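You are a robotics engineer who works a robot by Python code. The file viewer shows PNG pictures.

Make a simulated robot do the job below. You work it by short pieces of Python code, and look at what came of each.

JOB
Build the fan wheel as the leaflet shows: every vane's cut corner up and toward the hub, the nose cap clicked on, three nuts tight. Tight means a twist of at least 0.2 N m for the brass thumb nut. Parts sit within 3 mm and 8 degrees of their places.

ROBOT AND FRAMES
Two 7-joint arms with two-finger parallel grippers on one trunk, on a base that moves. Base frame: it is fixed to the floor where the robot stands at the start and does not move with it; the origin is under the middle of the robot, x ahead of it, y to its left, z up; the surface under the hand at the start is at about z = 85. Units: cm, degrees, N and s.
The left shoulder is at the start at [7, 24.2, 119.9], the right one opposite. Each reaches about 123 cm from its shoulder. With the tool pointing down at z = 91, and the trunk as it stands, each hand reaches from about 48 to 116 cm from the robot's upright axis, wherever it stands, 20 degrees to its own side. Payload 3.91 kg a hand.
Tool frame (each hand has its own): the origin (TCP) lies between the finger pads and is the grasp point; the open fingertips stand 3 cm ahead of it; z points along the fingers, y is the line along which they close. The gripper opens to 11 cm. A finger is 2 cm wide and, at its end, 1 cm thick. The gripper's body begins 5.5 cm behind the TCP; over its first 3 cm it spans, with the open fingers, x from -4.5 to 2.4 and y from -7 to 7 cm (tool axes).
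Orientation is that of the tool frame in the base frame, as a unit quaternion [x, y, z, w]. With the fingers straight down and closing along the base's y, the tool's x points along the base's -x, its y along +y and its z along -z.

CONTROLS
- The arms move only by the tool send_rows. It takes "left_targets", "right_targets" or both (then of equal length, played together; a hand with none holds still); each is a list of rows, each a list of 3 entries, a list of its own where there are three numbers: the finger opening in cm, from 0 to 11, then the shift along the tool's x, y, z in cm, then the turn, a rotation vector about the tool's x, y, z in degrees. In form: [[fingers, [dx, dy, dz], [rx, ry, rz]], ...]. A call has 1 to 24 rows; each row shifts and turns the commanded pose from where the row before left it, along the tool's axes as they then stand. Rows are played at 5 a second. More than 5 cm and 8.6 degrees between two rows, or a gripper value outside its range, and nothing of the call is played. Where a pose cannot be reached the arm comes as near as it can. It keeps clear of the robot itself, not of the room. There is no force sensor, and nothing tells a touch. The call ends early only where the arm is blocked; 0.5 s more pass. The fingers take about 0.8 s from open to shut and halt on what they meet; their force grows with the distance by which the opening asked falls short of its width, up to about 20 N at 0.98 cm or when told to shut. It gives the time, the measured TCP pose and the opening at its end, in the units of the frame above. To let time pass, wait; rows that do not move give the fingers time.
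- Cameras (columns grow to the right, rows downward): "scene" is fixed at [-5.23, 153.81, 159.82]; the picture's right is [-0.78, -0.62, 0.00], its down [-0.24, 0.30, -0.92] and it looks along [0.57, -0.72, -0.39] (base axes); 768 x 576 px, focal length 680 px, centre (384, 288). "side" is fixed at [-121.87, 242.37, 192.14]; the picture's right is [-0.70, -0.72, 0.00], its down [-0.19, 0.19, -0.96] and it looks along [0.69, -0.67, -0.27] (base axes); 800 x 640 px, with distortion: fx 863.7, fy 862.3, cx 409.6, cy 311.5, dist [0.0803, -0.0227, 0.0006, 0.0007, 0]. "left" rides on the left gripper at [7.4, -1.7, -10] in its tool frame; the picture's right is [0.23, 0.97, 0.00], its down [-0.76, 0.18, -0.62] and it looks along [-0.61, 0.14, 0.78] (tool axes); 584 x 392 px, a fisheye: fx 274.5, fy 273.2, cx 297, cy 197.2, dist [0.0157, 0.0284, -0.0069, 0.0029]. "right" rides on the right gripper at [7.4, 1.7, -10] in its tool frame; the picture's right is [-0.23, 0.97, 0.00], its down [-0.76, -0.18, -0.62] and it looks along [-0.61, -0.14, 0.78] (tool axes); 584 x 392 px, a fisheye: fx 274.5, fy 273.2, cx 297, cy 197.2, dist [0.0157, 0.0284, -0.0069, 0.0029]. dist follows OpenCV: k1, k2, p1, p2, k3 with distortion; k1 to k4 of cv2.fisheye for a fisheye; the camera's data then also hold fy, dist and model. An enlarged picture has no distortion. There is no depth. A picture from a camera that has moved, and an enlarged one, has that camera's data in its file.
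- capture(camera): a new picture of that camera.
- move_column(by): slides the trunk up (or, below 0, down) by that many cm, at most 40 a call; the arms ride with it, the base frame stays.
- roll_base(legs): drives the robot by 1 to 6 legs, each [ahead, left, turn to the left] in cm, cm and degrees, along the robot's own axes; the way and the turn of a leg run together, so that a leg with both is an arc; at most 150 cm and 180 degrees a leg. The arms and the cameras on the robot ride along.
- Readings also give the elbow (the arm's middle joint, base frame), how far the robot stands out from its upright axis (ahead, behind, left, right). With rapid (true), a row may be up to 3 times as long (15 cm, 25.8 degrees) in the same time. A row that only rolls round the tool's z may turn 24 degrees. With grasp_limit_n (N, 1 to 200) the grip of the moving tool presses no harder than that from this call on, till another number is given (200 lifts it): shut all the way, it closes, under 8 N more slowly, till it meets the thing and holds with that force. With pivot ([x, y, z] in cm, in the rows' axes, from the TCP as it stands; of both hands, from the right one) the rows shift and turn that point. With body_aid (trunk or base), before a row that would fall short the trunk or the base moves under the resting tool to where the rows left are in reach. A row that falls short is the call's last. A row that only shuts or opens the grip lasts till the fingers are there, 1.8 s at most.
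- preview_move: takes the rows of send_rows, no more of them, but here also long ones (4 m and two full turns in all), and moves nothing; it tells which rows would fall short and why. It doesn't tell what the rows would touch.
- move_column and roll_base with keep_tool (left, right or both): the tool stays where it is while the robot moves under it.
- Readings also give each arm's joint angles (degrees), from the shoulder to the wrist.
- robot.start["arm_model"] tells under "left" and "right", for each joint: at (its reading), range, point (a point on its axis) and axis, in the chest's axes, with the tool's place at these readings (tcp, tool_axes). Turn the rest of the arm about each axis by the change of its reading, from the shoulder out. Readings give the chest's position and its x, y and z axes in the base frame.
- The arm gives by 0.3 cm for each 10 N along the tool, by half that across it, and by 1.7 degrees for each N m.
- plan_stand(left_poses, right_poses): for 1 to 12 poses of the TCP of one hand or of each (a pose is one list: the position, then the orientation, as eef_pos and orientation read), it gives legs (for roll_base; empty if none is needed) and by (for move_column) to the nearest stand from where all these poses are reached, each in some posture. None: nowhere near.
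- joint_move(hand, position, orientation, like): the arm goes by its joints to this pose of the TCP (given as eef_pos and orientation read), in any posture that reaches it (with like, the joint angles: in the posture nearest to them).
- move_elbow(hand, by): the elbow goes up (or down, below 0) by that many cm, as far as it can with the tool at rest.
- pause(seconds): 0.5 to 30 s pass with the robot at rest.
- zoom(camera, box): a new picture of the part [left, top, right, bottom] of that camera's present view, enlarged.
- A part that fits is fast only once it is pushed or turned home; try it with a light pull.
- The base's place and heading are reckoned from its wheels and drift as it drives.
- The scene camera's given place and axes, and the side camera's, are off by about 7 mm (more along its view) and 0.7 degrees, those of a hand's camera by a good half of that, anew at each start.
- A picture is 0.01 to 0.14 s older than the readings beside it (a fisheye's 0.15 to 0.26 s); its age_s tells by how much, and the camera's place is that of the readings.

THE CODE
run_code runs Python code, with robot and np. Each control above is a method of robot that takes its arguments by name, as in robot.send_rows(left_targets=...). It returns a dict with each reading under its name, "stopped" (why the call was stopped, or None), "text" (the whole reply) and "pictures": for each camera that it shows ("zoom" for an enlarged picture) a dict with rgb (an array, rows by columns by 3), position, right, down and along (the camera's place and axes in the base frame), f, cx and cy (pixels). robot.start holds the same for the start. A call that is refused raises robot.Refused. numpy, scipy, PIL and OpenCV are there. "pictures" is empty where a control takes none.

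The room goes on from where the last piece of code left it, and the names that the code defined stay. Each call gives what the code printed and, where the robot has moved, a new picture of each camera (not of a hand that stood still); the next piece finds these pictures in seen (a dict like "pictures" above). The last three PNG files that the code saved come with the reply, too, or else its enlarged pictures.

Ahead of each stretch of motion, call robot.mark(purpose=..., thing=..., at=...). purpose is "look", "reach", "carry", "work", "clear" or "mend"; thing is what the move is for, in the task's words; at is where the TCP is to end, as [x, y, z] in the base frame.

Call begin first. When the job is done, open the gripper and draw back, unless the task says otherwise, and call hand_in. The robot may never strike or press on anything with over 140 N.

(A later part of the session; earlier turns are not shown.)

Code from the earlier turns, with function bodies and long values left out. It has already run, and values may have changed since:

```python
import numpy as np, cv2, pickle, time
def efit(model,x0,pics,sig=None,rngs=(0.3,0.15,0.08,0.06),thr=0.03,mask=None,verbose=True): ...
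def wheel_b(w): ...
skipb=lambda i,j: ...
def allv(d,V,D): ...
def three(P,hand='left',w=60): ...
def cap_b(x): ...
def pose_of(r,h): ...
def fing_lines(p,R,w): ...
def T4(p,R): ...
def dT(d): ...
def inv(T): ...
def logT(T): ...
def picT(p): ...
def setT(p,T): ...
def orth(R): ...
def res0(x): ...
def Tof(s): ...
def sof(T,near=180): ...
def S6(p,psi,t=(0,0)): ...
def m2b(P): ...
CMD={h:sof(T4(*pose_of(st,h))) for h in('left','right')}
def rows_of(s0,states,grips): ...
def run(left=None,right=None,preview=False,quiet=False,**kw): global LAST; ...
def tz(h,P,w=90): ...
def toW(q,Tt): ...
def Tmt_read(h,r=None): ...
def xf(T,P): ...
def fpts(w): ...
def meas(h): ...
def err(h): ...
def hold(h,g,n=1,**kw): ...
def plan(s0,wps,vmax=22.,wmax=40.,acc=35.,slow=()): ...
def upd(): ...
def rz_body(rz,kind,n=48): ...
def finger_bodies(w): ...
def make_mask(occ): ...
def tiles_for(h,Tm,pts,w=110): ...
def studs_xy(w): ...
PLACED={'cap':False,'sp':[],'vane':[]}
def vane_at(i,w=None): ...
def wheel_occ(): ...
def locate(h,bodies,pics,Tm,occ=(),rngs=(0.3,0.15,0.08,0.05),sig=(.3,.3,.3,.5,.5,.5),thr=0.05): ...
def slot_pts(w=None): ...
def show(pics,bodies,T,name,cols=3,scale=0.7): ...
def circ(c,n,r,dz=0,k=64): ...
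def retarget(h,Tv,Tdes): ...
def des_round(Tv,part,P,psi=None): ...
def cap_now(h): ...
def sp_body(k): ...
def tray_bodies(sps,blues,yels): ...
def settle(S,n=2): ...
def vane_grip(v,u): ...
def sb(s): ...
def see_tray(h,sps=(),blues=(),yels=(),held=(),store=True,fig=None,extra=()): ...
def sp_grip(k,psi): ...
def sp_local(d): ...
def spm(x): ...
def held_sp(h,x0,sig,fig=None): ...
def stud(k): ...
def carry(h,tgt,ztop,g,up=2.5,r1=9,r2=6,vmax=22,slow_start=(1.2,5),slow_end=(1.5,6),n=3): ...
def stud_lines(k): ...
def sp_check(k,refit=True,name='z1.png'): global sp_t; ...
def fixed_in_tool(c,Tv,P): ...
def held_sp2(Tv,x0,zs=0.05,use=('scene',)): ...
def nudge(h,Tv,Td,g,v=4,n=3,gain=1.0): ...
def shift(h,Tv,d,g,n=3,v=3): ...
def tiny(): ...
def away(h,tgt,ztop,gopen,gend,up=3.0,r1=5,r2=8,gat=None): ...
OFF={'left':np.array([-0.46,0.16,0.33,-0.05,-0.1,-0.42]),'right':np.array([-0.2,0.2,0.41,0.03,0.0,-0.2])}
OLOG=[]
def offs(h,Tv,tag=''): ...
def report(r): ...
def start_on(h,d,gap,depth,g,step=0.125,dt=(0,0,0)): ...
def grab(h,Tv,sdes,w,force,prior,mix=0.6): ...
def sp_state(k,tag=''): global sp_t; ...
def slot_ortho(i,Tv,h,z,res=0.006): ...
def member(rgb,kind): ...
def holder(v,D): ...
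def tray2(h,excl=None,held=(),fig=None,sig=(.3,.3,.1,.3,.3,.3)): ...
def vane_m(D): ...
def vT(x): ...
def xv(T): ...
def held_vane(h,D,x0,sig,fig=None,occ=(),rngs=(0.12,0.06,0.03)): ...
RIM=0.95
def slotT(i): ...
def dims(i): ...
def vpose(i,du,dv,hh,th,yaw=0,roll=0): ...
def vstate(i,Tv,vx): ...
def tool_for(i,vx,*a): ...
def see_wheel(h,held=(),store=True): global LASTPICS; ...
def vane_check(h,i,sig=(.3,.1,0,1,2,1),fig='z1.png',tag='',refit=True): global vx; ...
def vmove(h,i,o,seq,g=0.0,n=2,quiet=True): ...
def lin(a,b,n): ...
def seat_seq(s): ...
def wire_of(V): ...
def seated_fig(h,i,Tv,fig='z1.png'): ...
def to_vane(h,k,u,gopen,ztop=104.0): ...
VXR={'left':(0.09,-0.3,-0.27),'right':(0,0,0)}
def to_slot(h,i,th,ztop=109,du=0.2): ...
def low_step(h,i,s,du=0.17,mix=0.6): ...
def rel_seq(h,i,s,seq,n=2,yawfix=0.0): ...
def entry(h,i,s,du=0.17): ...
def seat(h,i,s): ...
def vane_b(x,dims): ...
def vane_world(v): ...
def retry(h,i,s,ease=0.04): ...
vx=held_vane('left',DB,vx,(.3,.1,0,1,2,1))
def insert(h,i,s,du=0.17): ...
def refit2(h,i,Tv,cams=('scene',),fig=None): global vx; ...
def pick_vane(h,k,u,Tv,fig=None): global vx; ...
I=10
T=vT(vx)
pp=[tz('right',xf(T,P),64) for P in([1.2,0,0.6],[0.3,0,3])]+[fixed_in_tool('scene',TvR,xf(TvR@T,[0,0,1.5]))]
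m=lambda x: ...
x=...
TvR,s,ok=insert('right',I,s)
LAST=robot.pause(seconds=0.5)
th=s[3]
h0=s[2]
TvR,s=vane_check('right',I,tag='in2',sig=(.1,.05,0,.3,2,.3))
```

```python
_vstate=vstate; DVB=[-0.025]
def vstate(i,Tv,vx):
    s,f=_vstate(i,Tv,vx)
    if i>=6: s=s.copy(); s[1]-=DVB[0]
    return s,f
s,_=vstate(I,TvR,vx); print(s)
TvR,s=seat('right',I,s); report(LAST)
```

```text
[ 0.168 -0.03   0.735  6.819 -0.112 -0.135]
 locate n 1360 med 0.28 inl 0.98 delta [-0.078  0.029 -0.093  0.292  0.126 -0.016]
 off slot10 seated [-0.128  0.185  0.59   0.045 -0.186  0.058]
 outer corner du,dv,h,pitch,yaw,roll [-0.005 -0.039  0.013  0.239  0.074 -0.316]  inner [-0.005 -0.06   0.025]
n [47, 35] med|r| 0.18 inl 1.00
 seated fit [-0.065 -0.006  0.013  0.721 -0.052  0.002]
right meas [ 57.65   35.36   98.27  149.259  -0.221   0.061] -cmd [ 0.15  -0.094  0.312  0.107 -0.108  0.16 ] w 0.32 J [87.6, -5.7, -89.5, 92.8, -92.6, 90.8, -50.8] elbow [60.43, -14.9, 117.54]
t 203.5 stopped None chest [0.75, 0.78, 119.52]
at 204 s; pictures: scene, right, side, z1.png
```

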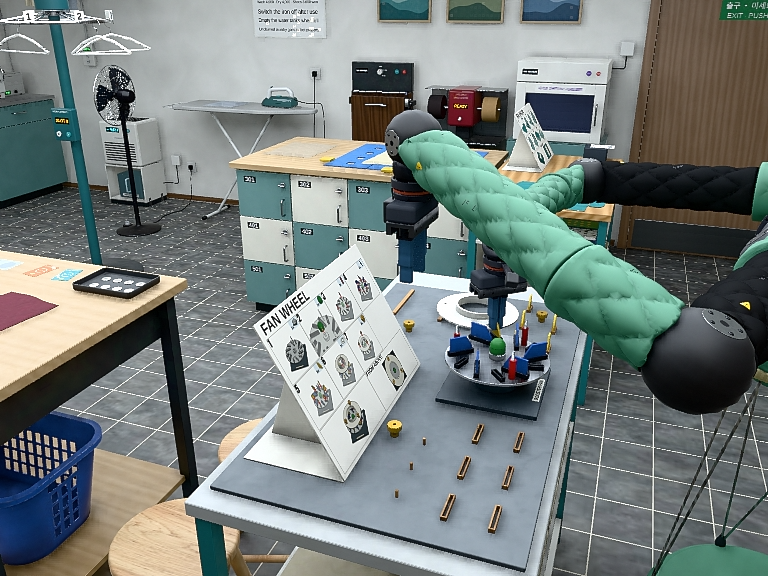

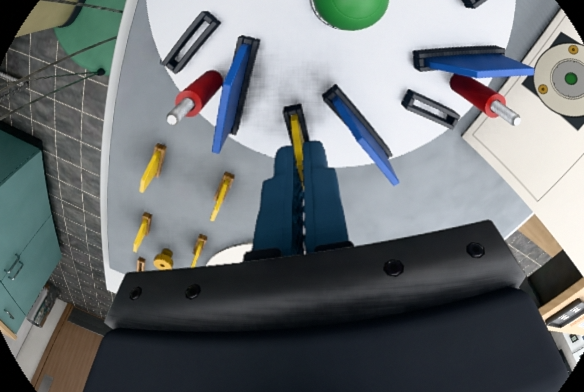

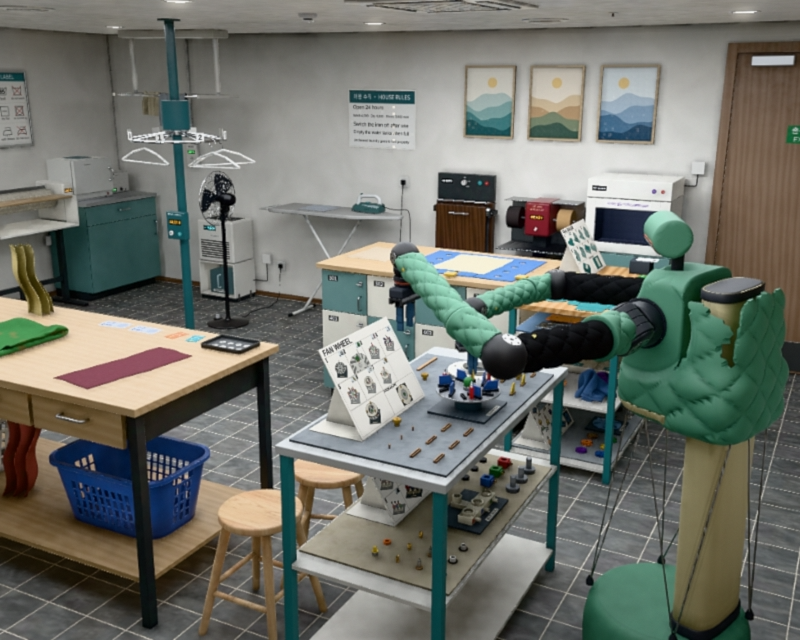

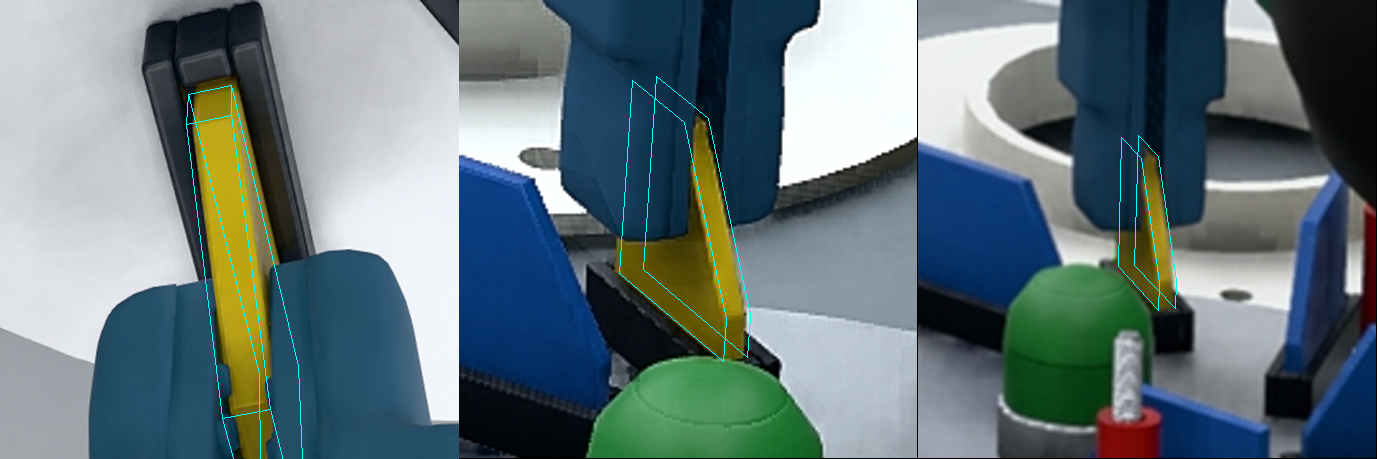

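```python
PLACED['vane'].append(10); VXR['right']=(-0.3,0.1,0.1); OFF['right']=np.array([-0.24,0.19,0.43,0.0,-0.2,-0.25])
TvR=to_vane('right',5,-0.5,1.1,ztop=105.5)
pick_vane('right',5,-0.5,TvR); I=9; vx[2]+=0.04
TvR,s=to_slot('right',I,6.5)
s=refit2('right',I,TvR,fig='z2.png')
```

```text
19 rows: every row is in reach
19 rows
right meas [ 65.15    2.92   94.65  108.299   0.294   0.211] -cmd [-0.116 -0.284  0.23   0.079  0.194  0.011] w 1.79 J [83.9, 28.6, -89.4, 113.2, -96.0, 89.4, -23.7] elbow [56.29, -46.83, 114.62]
t 207.7 stopped None chest [0.97, 0.42, 119.66]
 locate n 766 med 0.55 inl 0.88 delta [-0.016 -0.05   0.05   0.402  0.226  0.047]
 off hover [-0.343  0.26   0.35  -0.017 -0.011  0.252]
corr [ 0.026  0.018 -3.27   0.028  0.    -0.   ]
6 rows
right meas [ 65.22    3.08   91.3   108.299   0.268   0.371] -cmd [-0.071 -0.142  0.15   0.051  0.168  0.171] w 0.28 J [82.0, 28.4, -90.8, 112.4, -98.3, 88.0, -24.2] elbow [55.65, -46.74, 112.81]
t 209.5 stopped None chest [0.94, 0.42, 119.66]
 locate n 544 med 0.36 inl 0.98 delta [ 0.023 -0.052 -0.183 -0.618 -0.048 -0.048]
 off grip [-0.356  0.296  0.583  0.078  0.049 -0.802]
from table [ 0.472 -0.038  5.603  0.618  0.048  0.076] by command [ 0.491 -0.03   5.42   0.     0.     0.028]
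22 rows: every row is in reach
22 rows
right meas [49.05  34.44  99.81  89.107  6.657  0.597] -cmd [ 0.117 -0.16  -0.009 -0.097  0.053  0.149] w 0.29 J [87.7, -3.7, -88.7, 104.9, -94.0, 85.2, 19.4] elbow [60.62, -17.08, 117.91]
t 214.0 stopped None chest [0.83, 0.78, 119.85]
 locate n 1586 med 0.28 inl 0.98 delta [-0.055  0.196  0.034  0.618 -0.003  0.125]
 off slot9 hover [-0.045  0.137  0.302 -0.091 -0.194  0.369]
n [137, 88, 0] med|r| 0.16 inl 0.99
 in hand [ 0.428  0.012  5.54  -0.824 -0.096 -0.147]
 outer corner du,dv,h,pitch,yaw,roll [ 0.105 -0.127  1.423  6.301  0.124  0.08 ]  inner [ 0.087 -0.146  1.747]
n [137, 84, 35] med|r| 0.21 inl 0.98
 refit [ 0.427  0.012  5.539 -0.827 -0.162 -0.144] [ 0.104 -0.127  1.425  6.235  0.121  0.078]
at 214 s; pictures: scene, right, side, z1.png, z2.png
```

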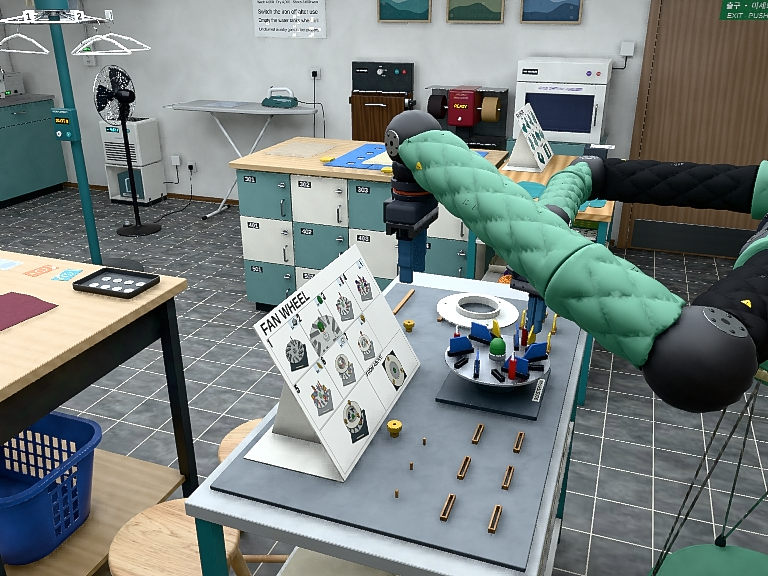

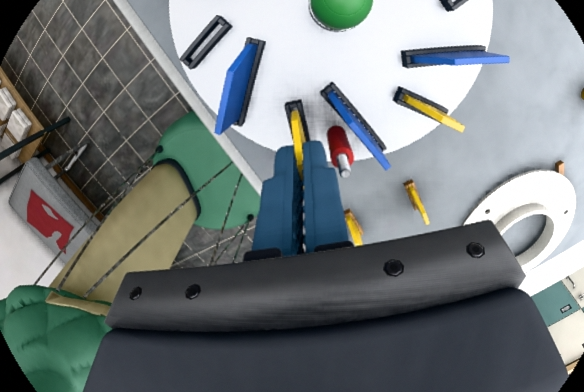

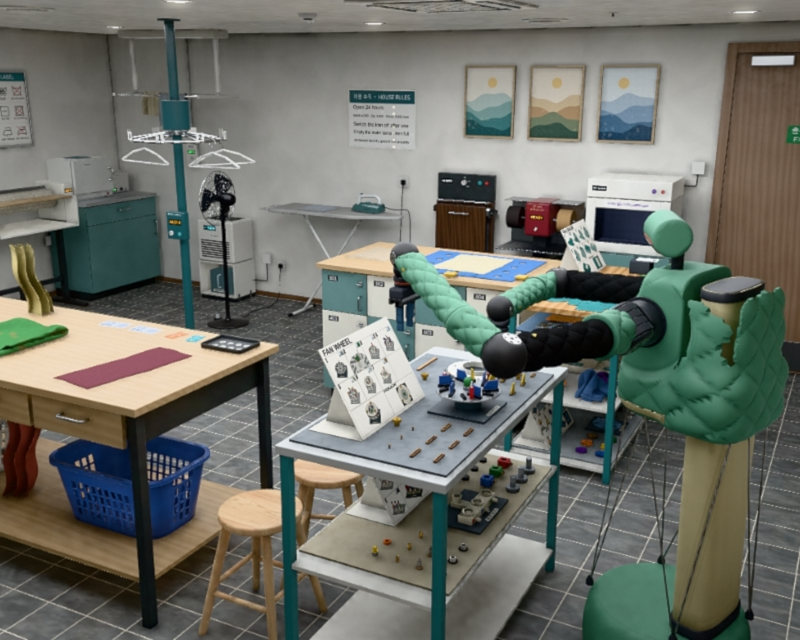

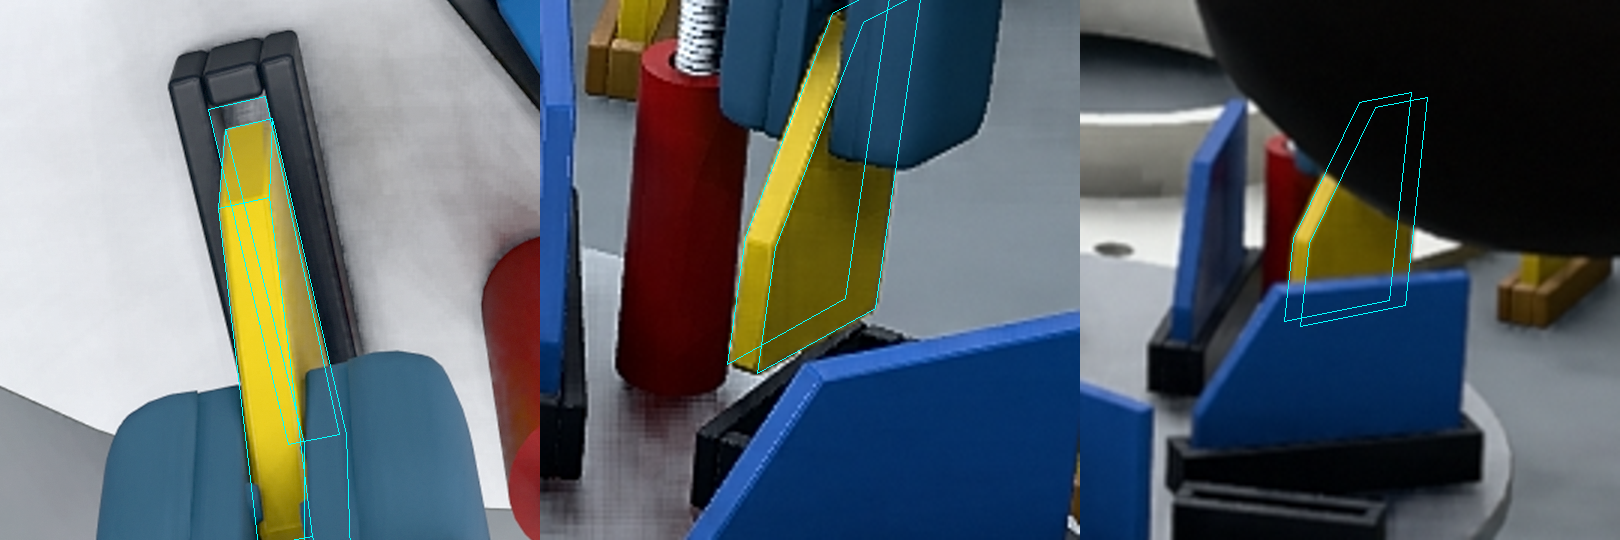

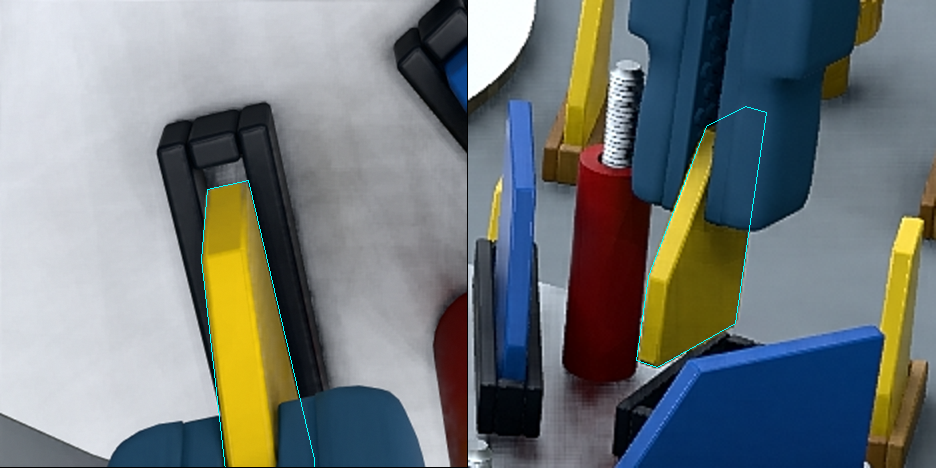

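```python
def low_step(h,i,s,du=0.17,mix=0.6):
    o=OLOG[-1][3].copy(); om=o*mix+OFF[h]*(1-mix); om[4:]=o[4:]; om[2]=o[2]*0.7+OFF[h][2]*0.3
    c=CMD[h].copy(); t=tool_for(i,vx,du,0,RIM+0.1,s[3])-om
    t[4:]=c[4:]; t[3]=c[3]-0.5*s[4]
    e,_=vstate(i,Tof(t+om),vx); t[:3]+=slotT(i)[:3,:3]@(np.array([du,0,RIM+0.1])-e[:3])
    robot.mark(purpose='work',thing='blue vane' if i<6 else 'yellow vane',at=list(t[:3]-[0,0,1.1]))
    run(**{h:(settle([c+(t-c)*k for k in(0.35,0.75,1)],3),0.0)},quiet=True)
    return vane_check(h,i,tag='low',refit=False)
def insert(h,i,s,du=0.17):
    Tv,s=low_step(h,i,s,du=du)
    if not(abs(s[1])<0.22 and s[2]>RIM-0.09 and s[0]>0.0): print('CHECK low'); return Tv,s,False
    Tv,s=entry(h,i,s,du=du)
    if s[2]>=RIM-0.13 and 0.025<abs(s[1])<0.2 and s[0]>0.03: Tv,s=retry(h,i,s)
    if not(s[2]<RIM-0.13 and abs(s[1])<0.08): print('CHECK entry'); return Tv,s,False
    Tv,s=seat(h,i,s)
    return Tv,s,abs(s[2])<0.2
TvR,s,ok=insert('right',I,s); print(ok); report(LAST)
```

```text
locate n 1588 med 0.28 inl 1.00 delta [ 0.087  0.245 -0.001  0.554  0.065  0.055]
 off slot9 low [ 0.006  0.273  0.369 -0.024 -0.127  0.304]
 outer corner du,dv,h,pitch,yaw,roll [ 0.294 -0.134  1.078  6.304  0.13   0.013]  inner [ 0.276 -0.152  1.402]
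 locate n 1379 med 0.26 inl 1.00 delta [ 0.01   0.24  -0.055  0.5    0.008  0.025]
 off slot9 in [-0.     0.191  0.523  0.003 -0.184  0.251]
n [139, 85, 0] med|r| 0.32 inl 0.91
 in hand [ 0.439  0.009  5.539 -0.834  0.367  0.017]
 outer corner du,dv,h,pitch,yaw,roll [ 0.096 -0.003  0.862  6.775 -0.005 -0.033]  inner [ 0.076 -0.029  1.21 ]
CHECK entry
False
right meas [48.79  34.46  99.29  89.107  6.657  0.597] -cmd [ 0.03  -0.065  0.242 -0.036  0.053  0.149] w 0.29 J [87.4, -3.7, -89.1, 105.0, -94.4, 84.9, 19.5] elbow [60.55, -17.12, 117.46]
t 217.1 stopped None chest [0.83, 0.77, 119.85]
at 217 s; pictures: scene, right, side, z1.png
```

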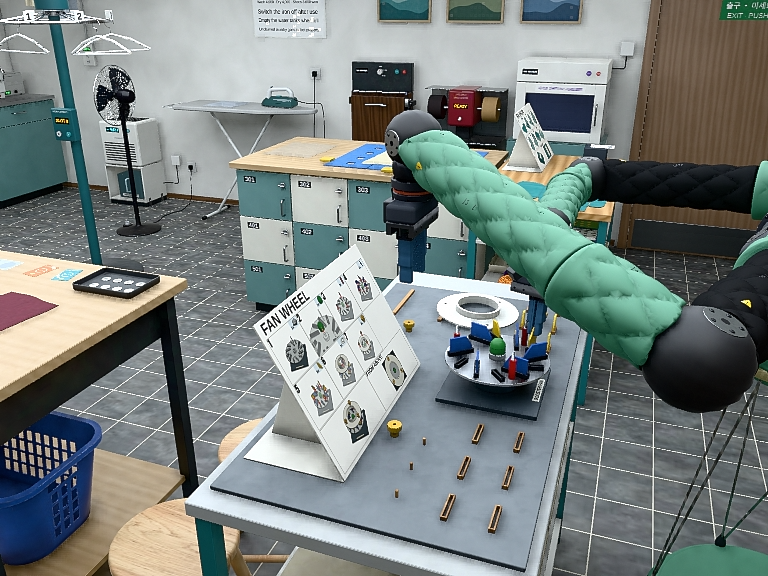

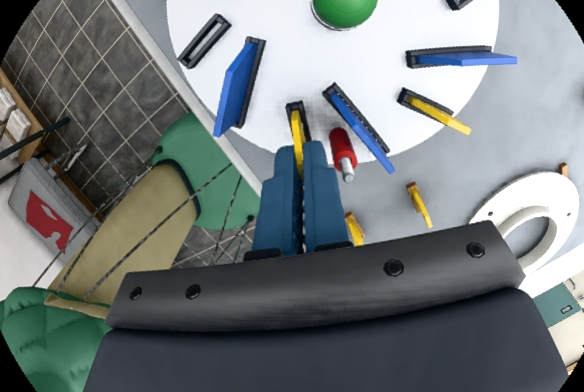

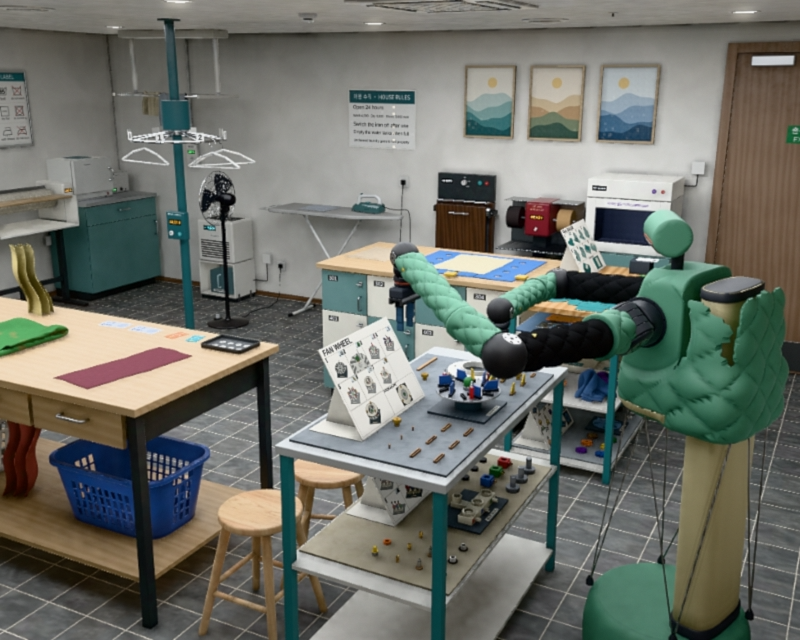

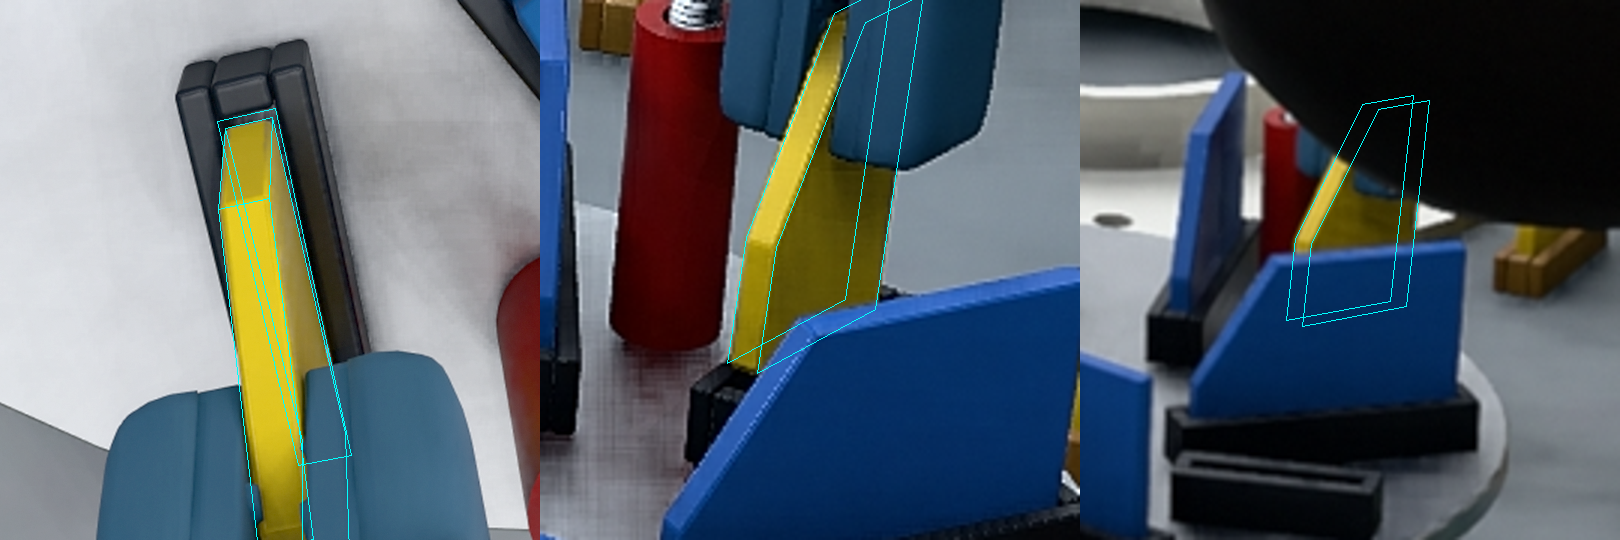

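```python
th=s[3]; h0=s[2]; d0=s[1]
rel_seq('right',I,s,[(0.13,d0,h0-0.02,th),(0.17,d0,h0-0.05,th),(0.17,d0,h0-0.08,th)],n=3)
TvR,s=vane_check('right',I,tag='in2',refit=False); report(LAST)
```

```text
locate n 1358 med 0.22 inl 1.00 delta [ 0.041  0.175 -0.098  0.456  0.045  0.05 ]
 off slot9 in2 [-0.064  0.217  0.565 -0.025 -0.148  0.206]
 outer corner du,dv,h,pitch,yaw,roll [ 0.199  0.057  0.824  6.812 -0.031 -0.074]  inner [0.178 0.03  1.173]
right meas [48.87  34.5   99.2   89.107  6.657  0.597] -cmd [ 0.109 -0.099  0.232 -0.036  0.053  0.149] w 0.29 J [87.3, -3.8, -89.1, 105.0, -94.4, 84.9, 19.6] elbow [60.41, -16.66, 117.37]
t 218.4 stopped None chest [0.83, 0.78, 119.85]
at 218 s; pictures: scene, side, z1.png
```

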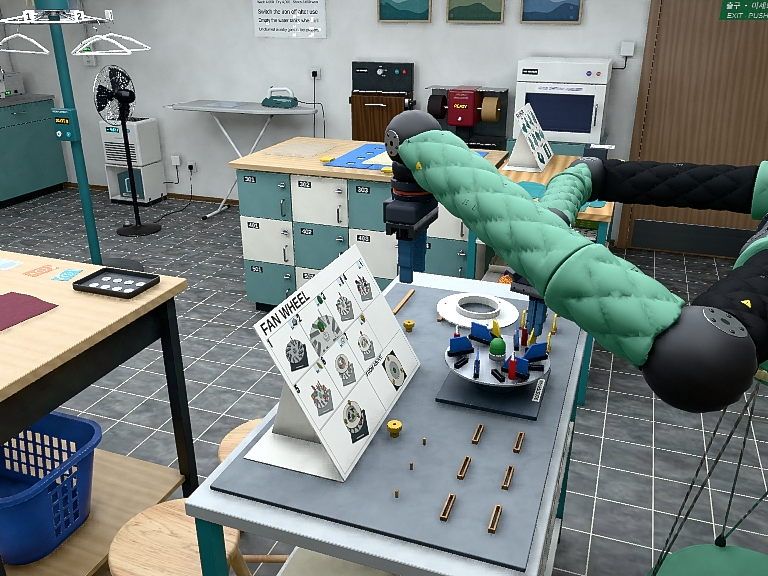

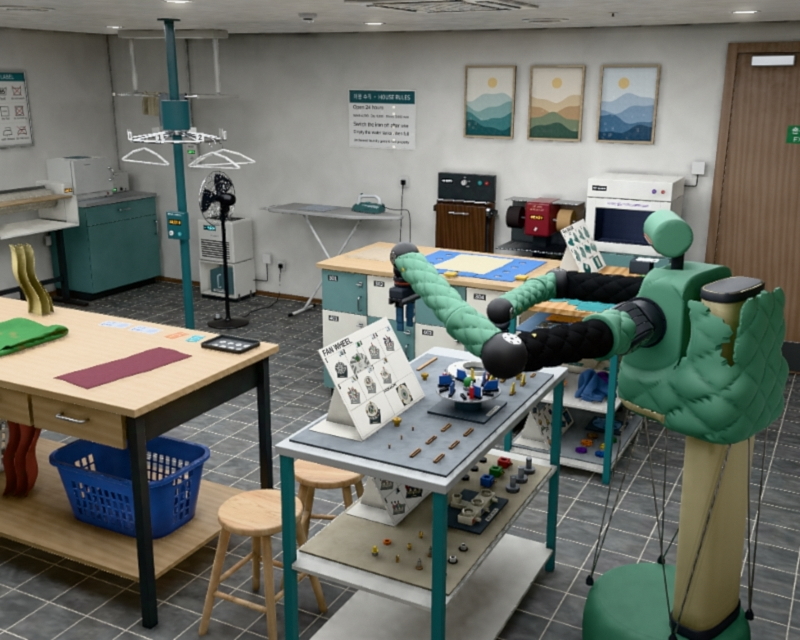

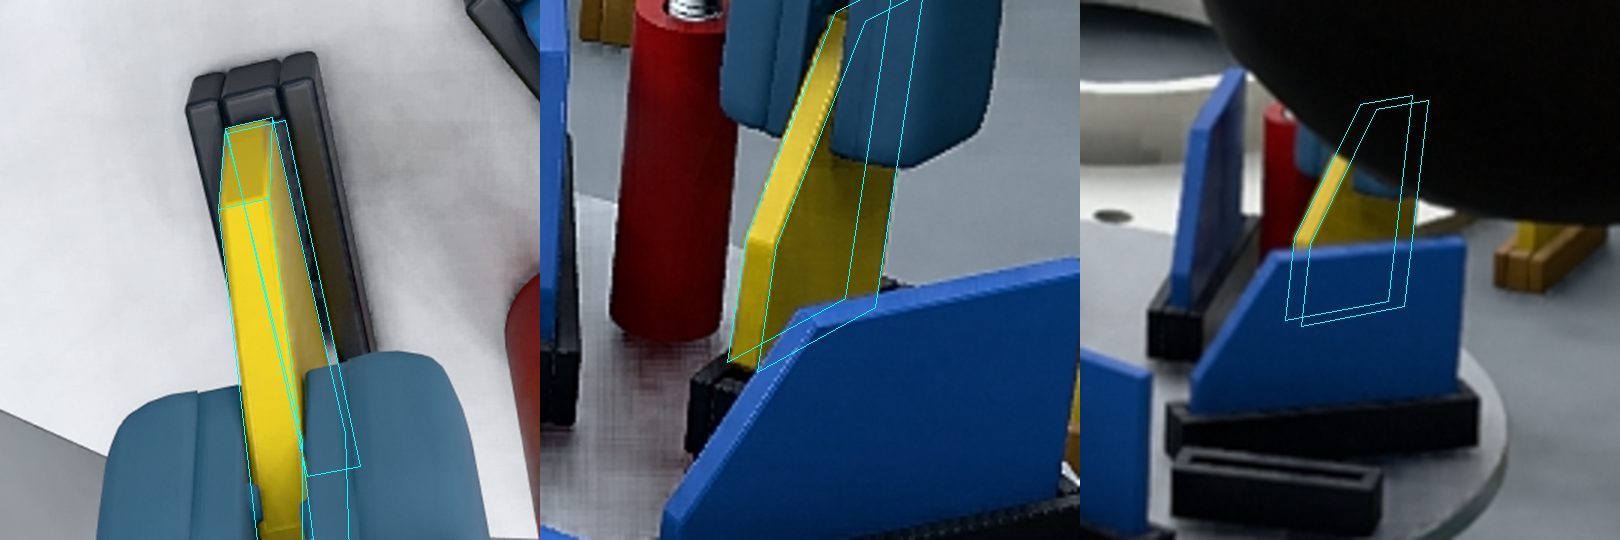

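```python
th=s[3]; h0=s[2]; d0=s[1]
rel_seq('right',I,s,[(0.19,0.03,h0-0.03,th),(0.18,0.0,h0-0.06,th),(0.17,-0.015,h0-0.09,th),(0.17,-0.015,h0-0.12,th)],n=3)
TvR,s=vane_check('right',I,tag='in3',refit=False); report(LAST)
```

```text
locate n 1361 med 0.21 inl 0.99 delta [ 0.032  0.191 -0.045  0.52   0.076  0.047]
 off slot9 in3 [-0.049  0.214  0.521 -0.018 -0.117  0.27 ]
 outer corner du,dv,h,pitch,yaw,roll [ 0.17  -0.024  0.66   6.842 -0.029 -0.01 ]  inner [ 0.149 -0.05   1.011]
right meas [48.91  34.54  99.1   89.107  6.657  0.597] -cmd [ 0.078 -0.029  0.252 -0.036  0.053  0.149] w 0.29 J [87.2, -3.8, -89.2, 104.8, -94.4, 84.9, 19.4] elbow [60.65, -17.01, 117.2]
t 219.9 stopped None chest [0.81, 0.75, 119.85]
at 220 s; pictures: scene, side, z1.png
```

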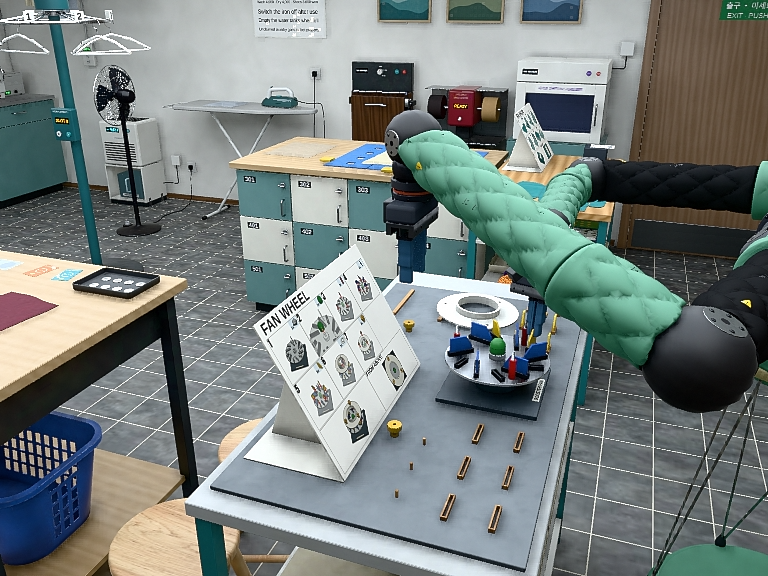

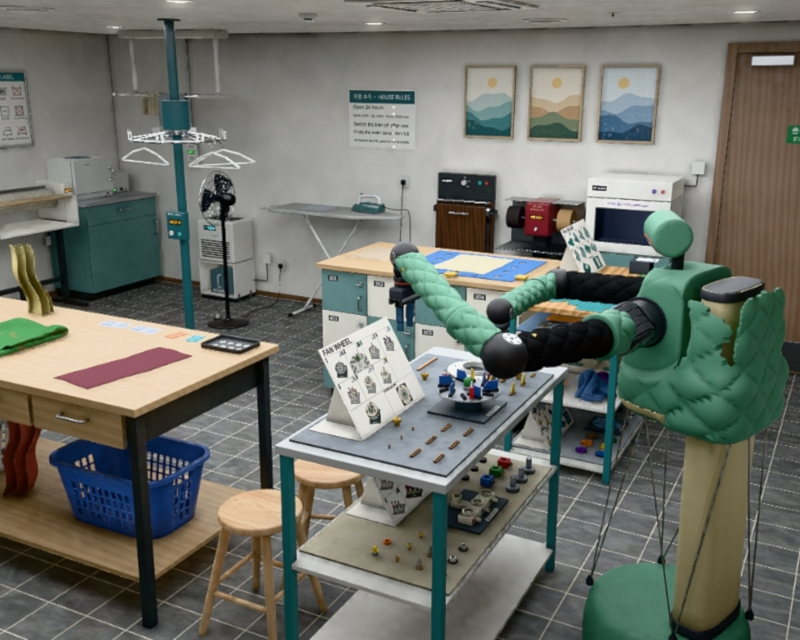

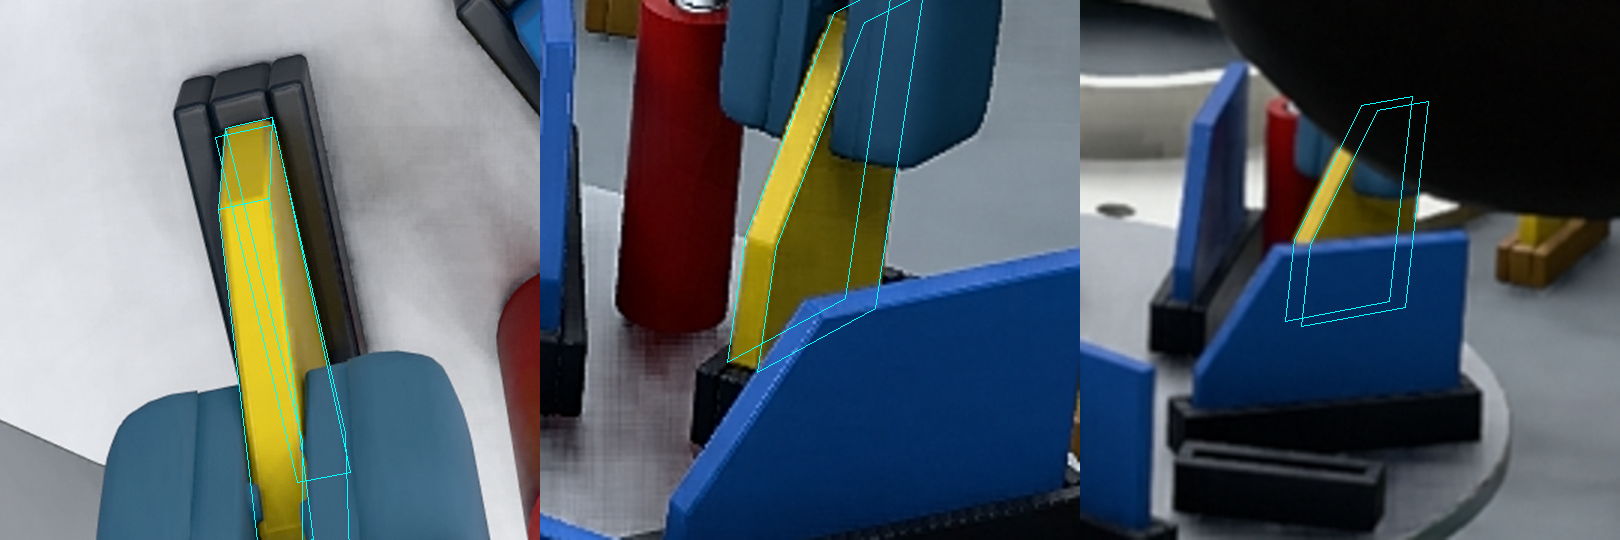

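```python
import inspect
robot.mark(purpose='work',thing='yellow vane',at=list(CMD['right'][:3]-[0,0,0.7]))
TvR,s=seat('right',I,s)
```

```text
locate n 1385 med 0.27 inl 0.98 delta [-0.007  0.187 -0.091  0.226  0.258 -0.032]
 off slot9 seated [-0.053  0.18   0.598  0.03   0.061 -0.028]
 outer corner du,dv,h,pitch,yaw,roll [-0.016 -0.026 -0.007  0.183  0.034 -0.309]  inner [-0.016 -0.049  0.002]
n [47, 34] med|r| 0.12 inl 1.00
 seated fit [-0.034 -0.017  0.01   0.318 -0.068 -0.003]
at 222 s; pictures: scene, right, side, z1.png
```

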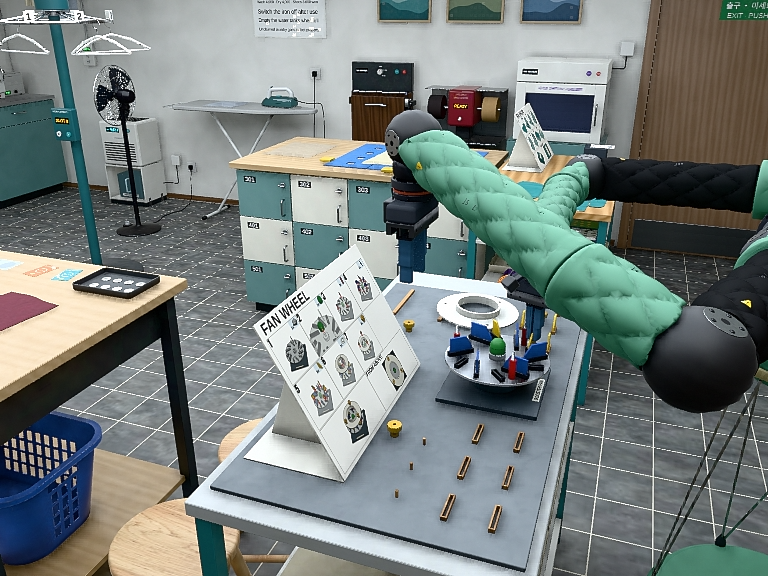

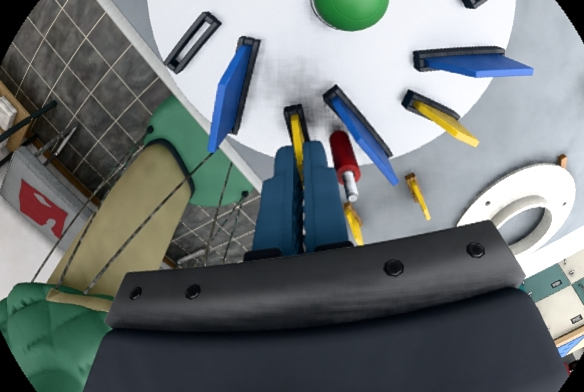

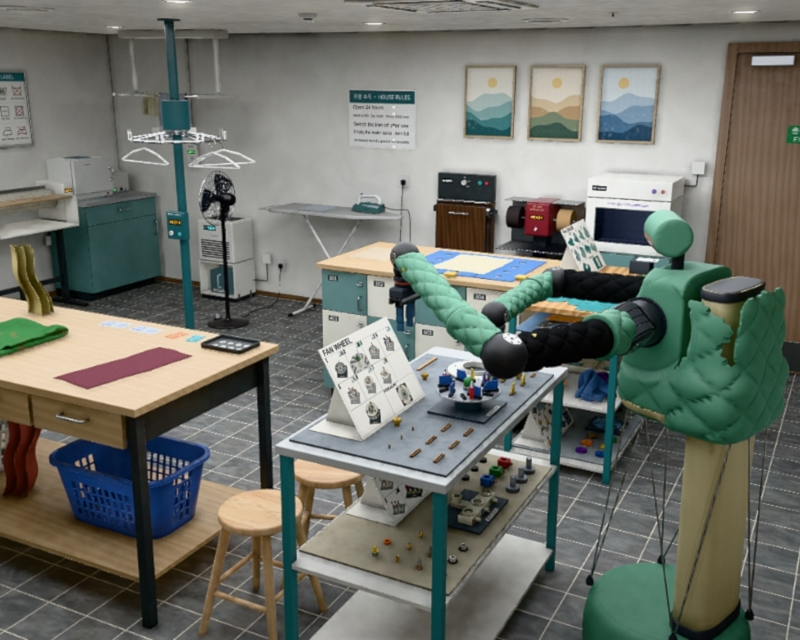

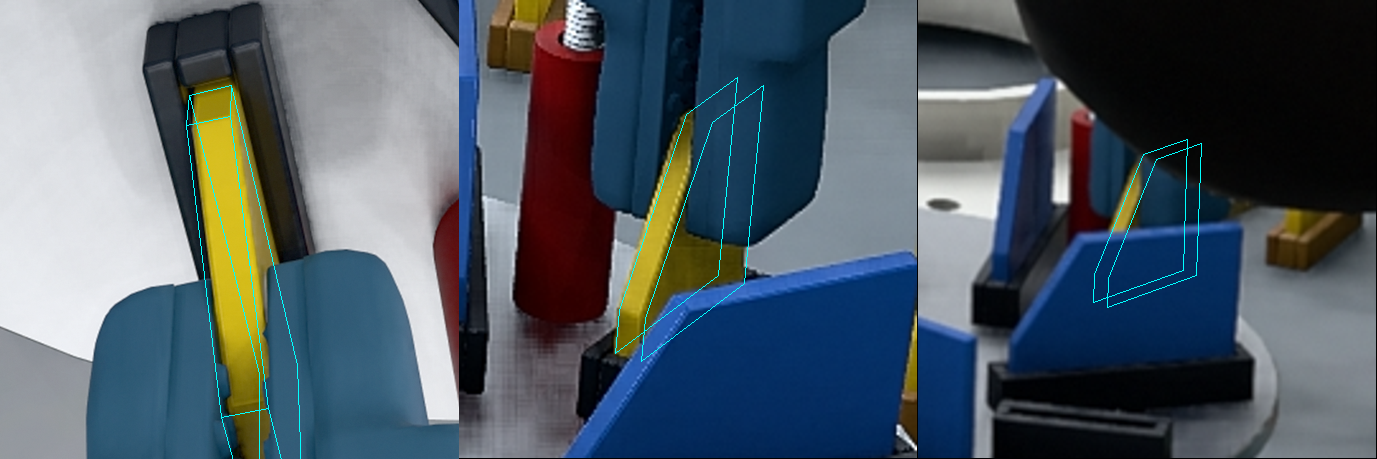

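```python
PLACED['vane'].append(9)
TvR=to_vane('right',1,-0.5,0.7,ztop=105.5); pick_vane('right',1,-0.5,TvR,fig='z2.png')
```

```text
17 rows: every row is in reach
17 rows
right meas [ 55.09   10.77   94.48  107.979   0.16    0.025] -cmd [ 0.173 -0.016  0.06  -0.241  0.06  -0.175] w 1.83 J [84.9, 20.4, -92.1, 119.8, -96.5, 88.7, -8.5] elbow [59.0, -39.44, 115.68]
t 225.6 stopped None chest [0.88, 0.57, 119.98]
 locate n 656 med 0.38 inl 0.98 delta [ 0.025  0.169 -0.005 -0.006  0.287  0.295]
 off hover [-0.147  0.367  0.405 -0.265  0.175 -0.116]
corr [-0.092 -0.046 -3.303  0.177 -0.     0.   ]
6 rows
right meas [ 54.86   10.48   91.13  108.552   0.134   0.186] -cmd [ 0.034 -0.26   0.013  0.154  0.034 -0.014] w 0.34 J [82.9, 20.5, -94.0, 119.3, -99.3, 87.3, -9.2] elbow [58.29, -39.62, 113.27]
t 227.6 stopped None chest [0.87, 0.56, 119.99]
 locate n 413 med 0.22 inl 0.95 delta [-0.168  0.193  0.027  0.759  0.782 -0.263]
 off grip [-0.064  0.192  0.373  0.293  0.4    0.769]
from table [ 0.61  -0.016  5.369 -0.76  -0.781  0.441] by command [ 0.515  0.103  5.387 -0.     0.     0.177]
at 228 s; pictures: scene, right, side, z2.png
```

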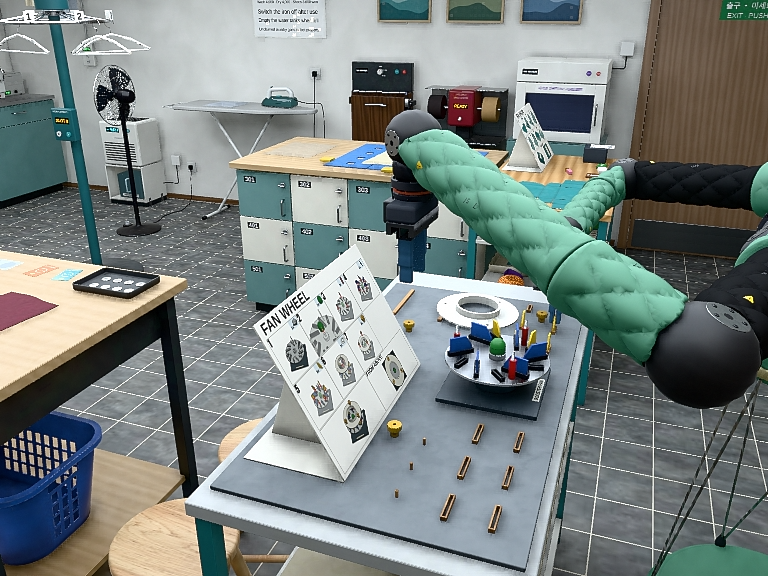

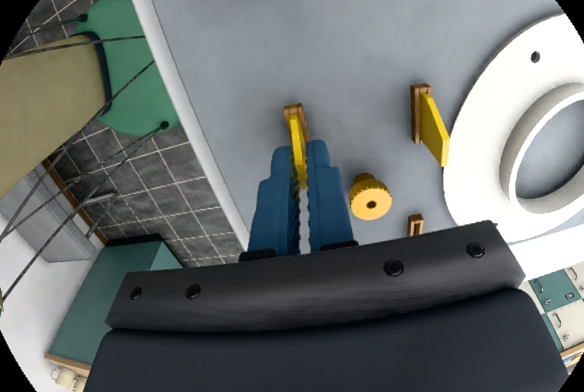

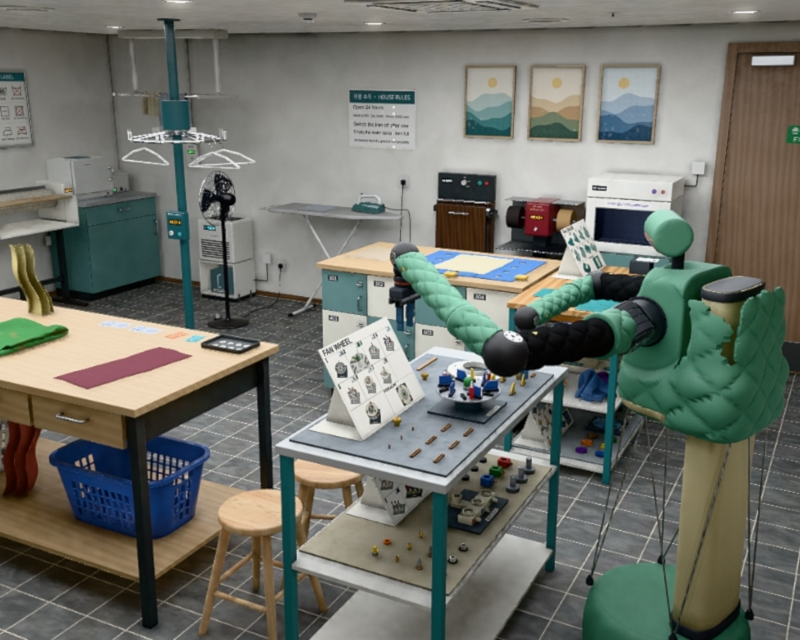

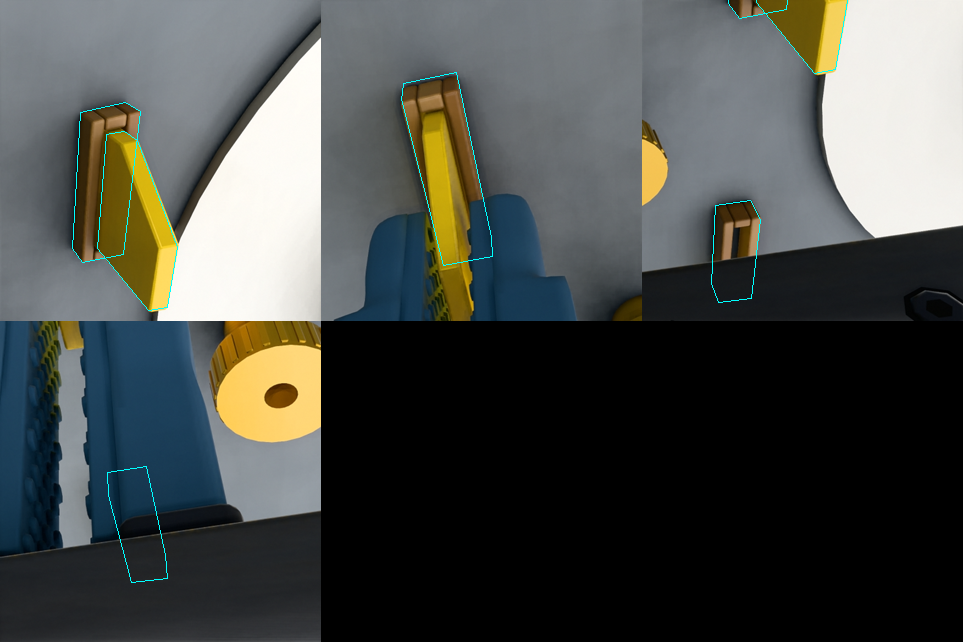

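```python
def entry(h,i,s,du=0.17,deep=0.10):
    d0=s[1]; sg=-1 if d0>0 else 1; th=s[3]; m=abs(d0)
    dvs=[d0+sg*min(0.035,m),d0*0.4,sg*0.005,sg*0.035,sg*0.06,sg*0.02,-sg*0.01]
    hs=[RIM-0.03,RIM-0.12,RIM-0.14-deep*0.4,RIM-0.17-deep*0.6,RIM-0.19-deep*0.8,RIM-0.21-deep,RIM-0.23-deep]
    rel_seq(h,i,s,[(du+(s[0]-du)*max(0,1-(k+1)/3),dv,hh,th) for k,(dv,hh) in enumerate(zip(dvs,hs))])
    return vane_check(h,i,tag='in',sig=(.1,.05,0,.3,2,.3))
I=8; vx[2]+=0.04
TvR,s=to_slot('right',I,6.5); s=refit2('right',I,TvR,fig='z2.png')
```

```text
24 rows: every row is in reach
24 rows
right meas [43.92  41.86  99.71  29.353  3.646 -5.325] -cmd [ 0.104 -0.193  0.059  0.149  0.073 -0.129] w 0.31 J [93.3, -14.4, -92.5, 100.0, -94.4, 84.9, 85.6] elbow [58.28, -7.24, 122.37]
t 232.5 stopped None chest [0.84, 0.94, 119.67]
 locate n 1485 med 0.34 inl 0.99 delta [ 0.118  0.258 -0.025  0.492 -0.282  0.05 ]
 off slot8 hover [-0.014  0.02   0.414 -0.022  0.093  0.237]
n [143, 93, 0] med|r| 0.35 inl 0.94
 in hand [ 0.556  0.004  5.386 -0.886 -0.243 -0.365]
 outer corner du,dv,h,pitch,yaw,roll [ 0.234 -0.202  1.538  5.876  0.421 -0.138]  inner [ 0.218 -0.205  1.84 ]
n [143, 89, 26] med|r| 0.33 inl 0.95
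 refit [ 0.573  0.007  5.35  -0.9    0.189 -0.326] [ 0.248 -0.204  1.565  6.309  0.38  -0.149]
at 233 s; pictures: scene, right, side, z1.png, z2.png
```

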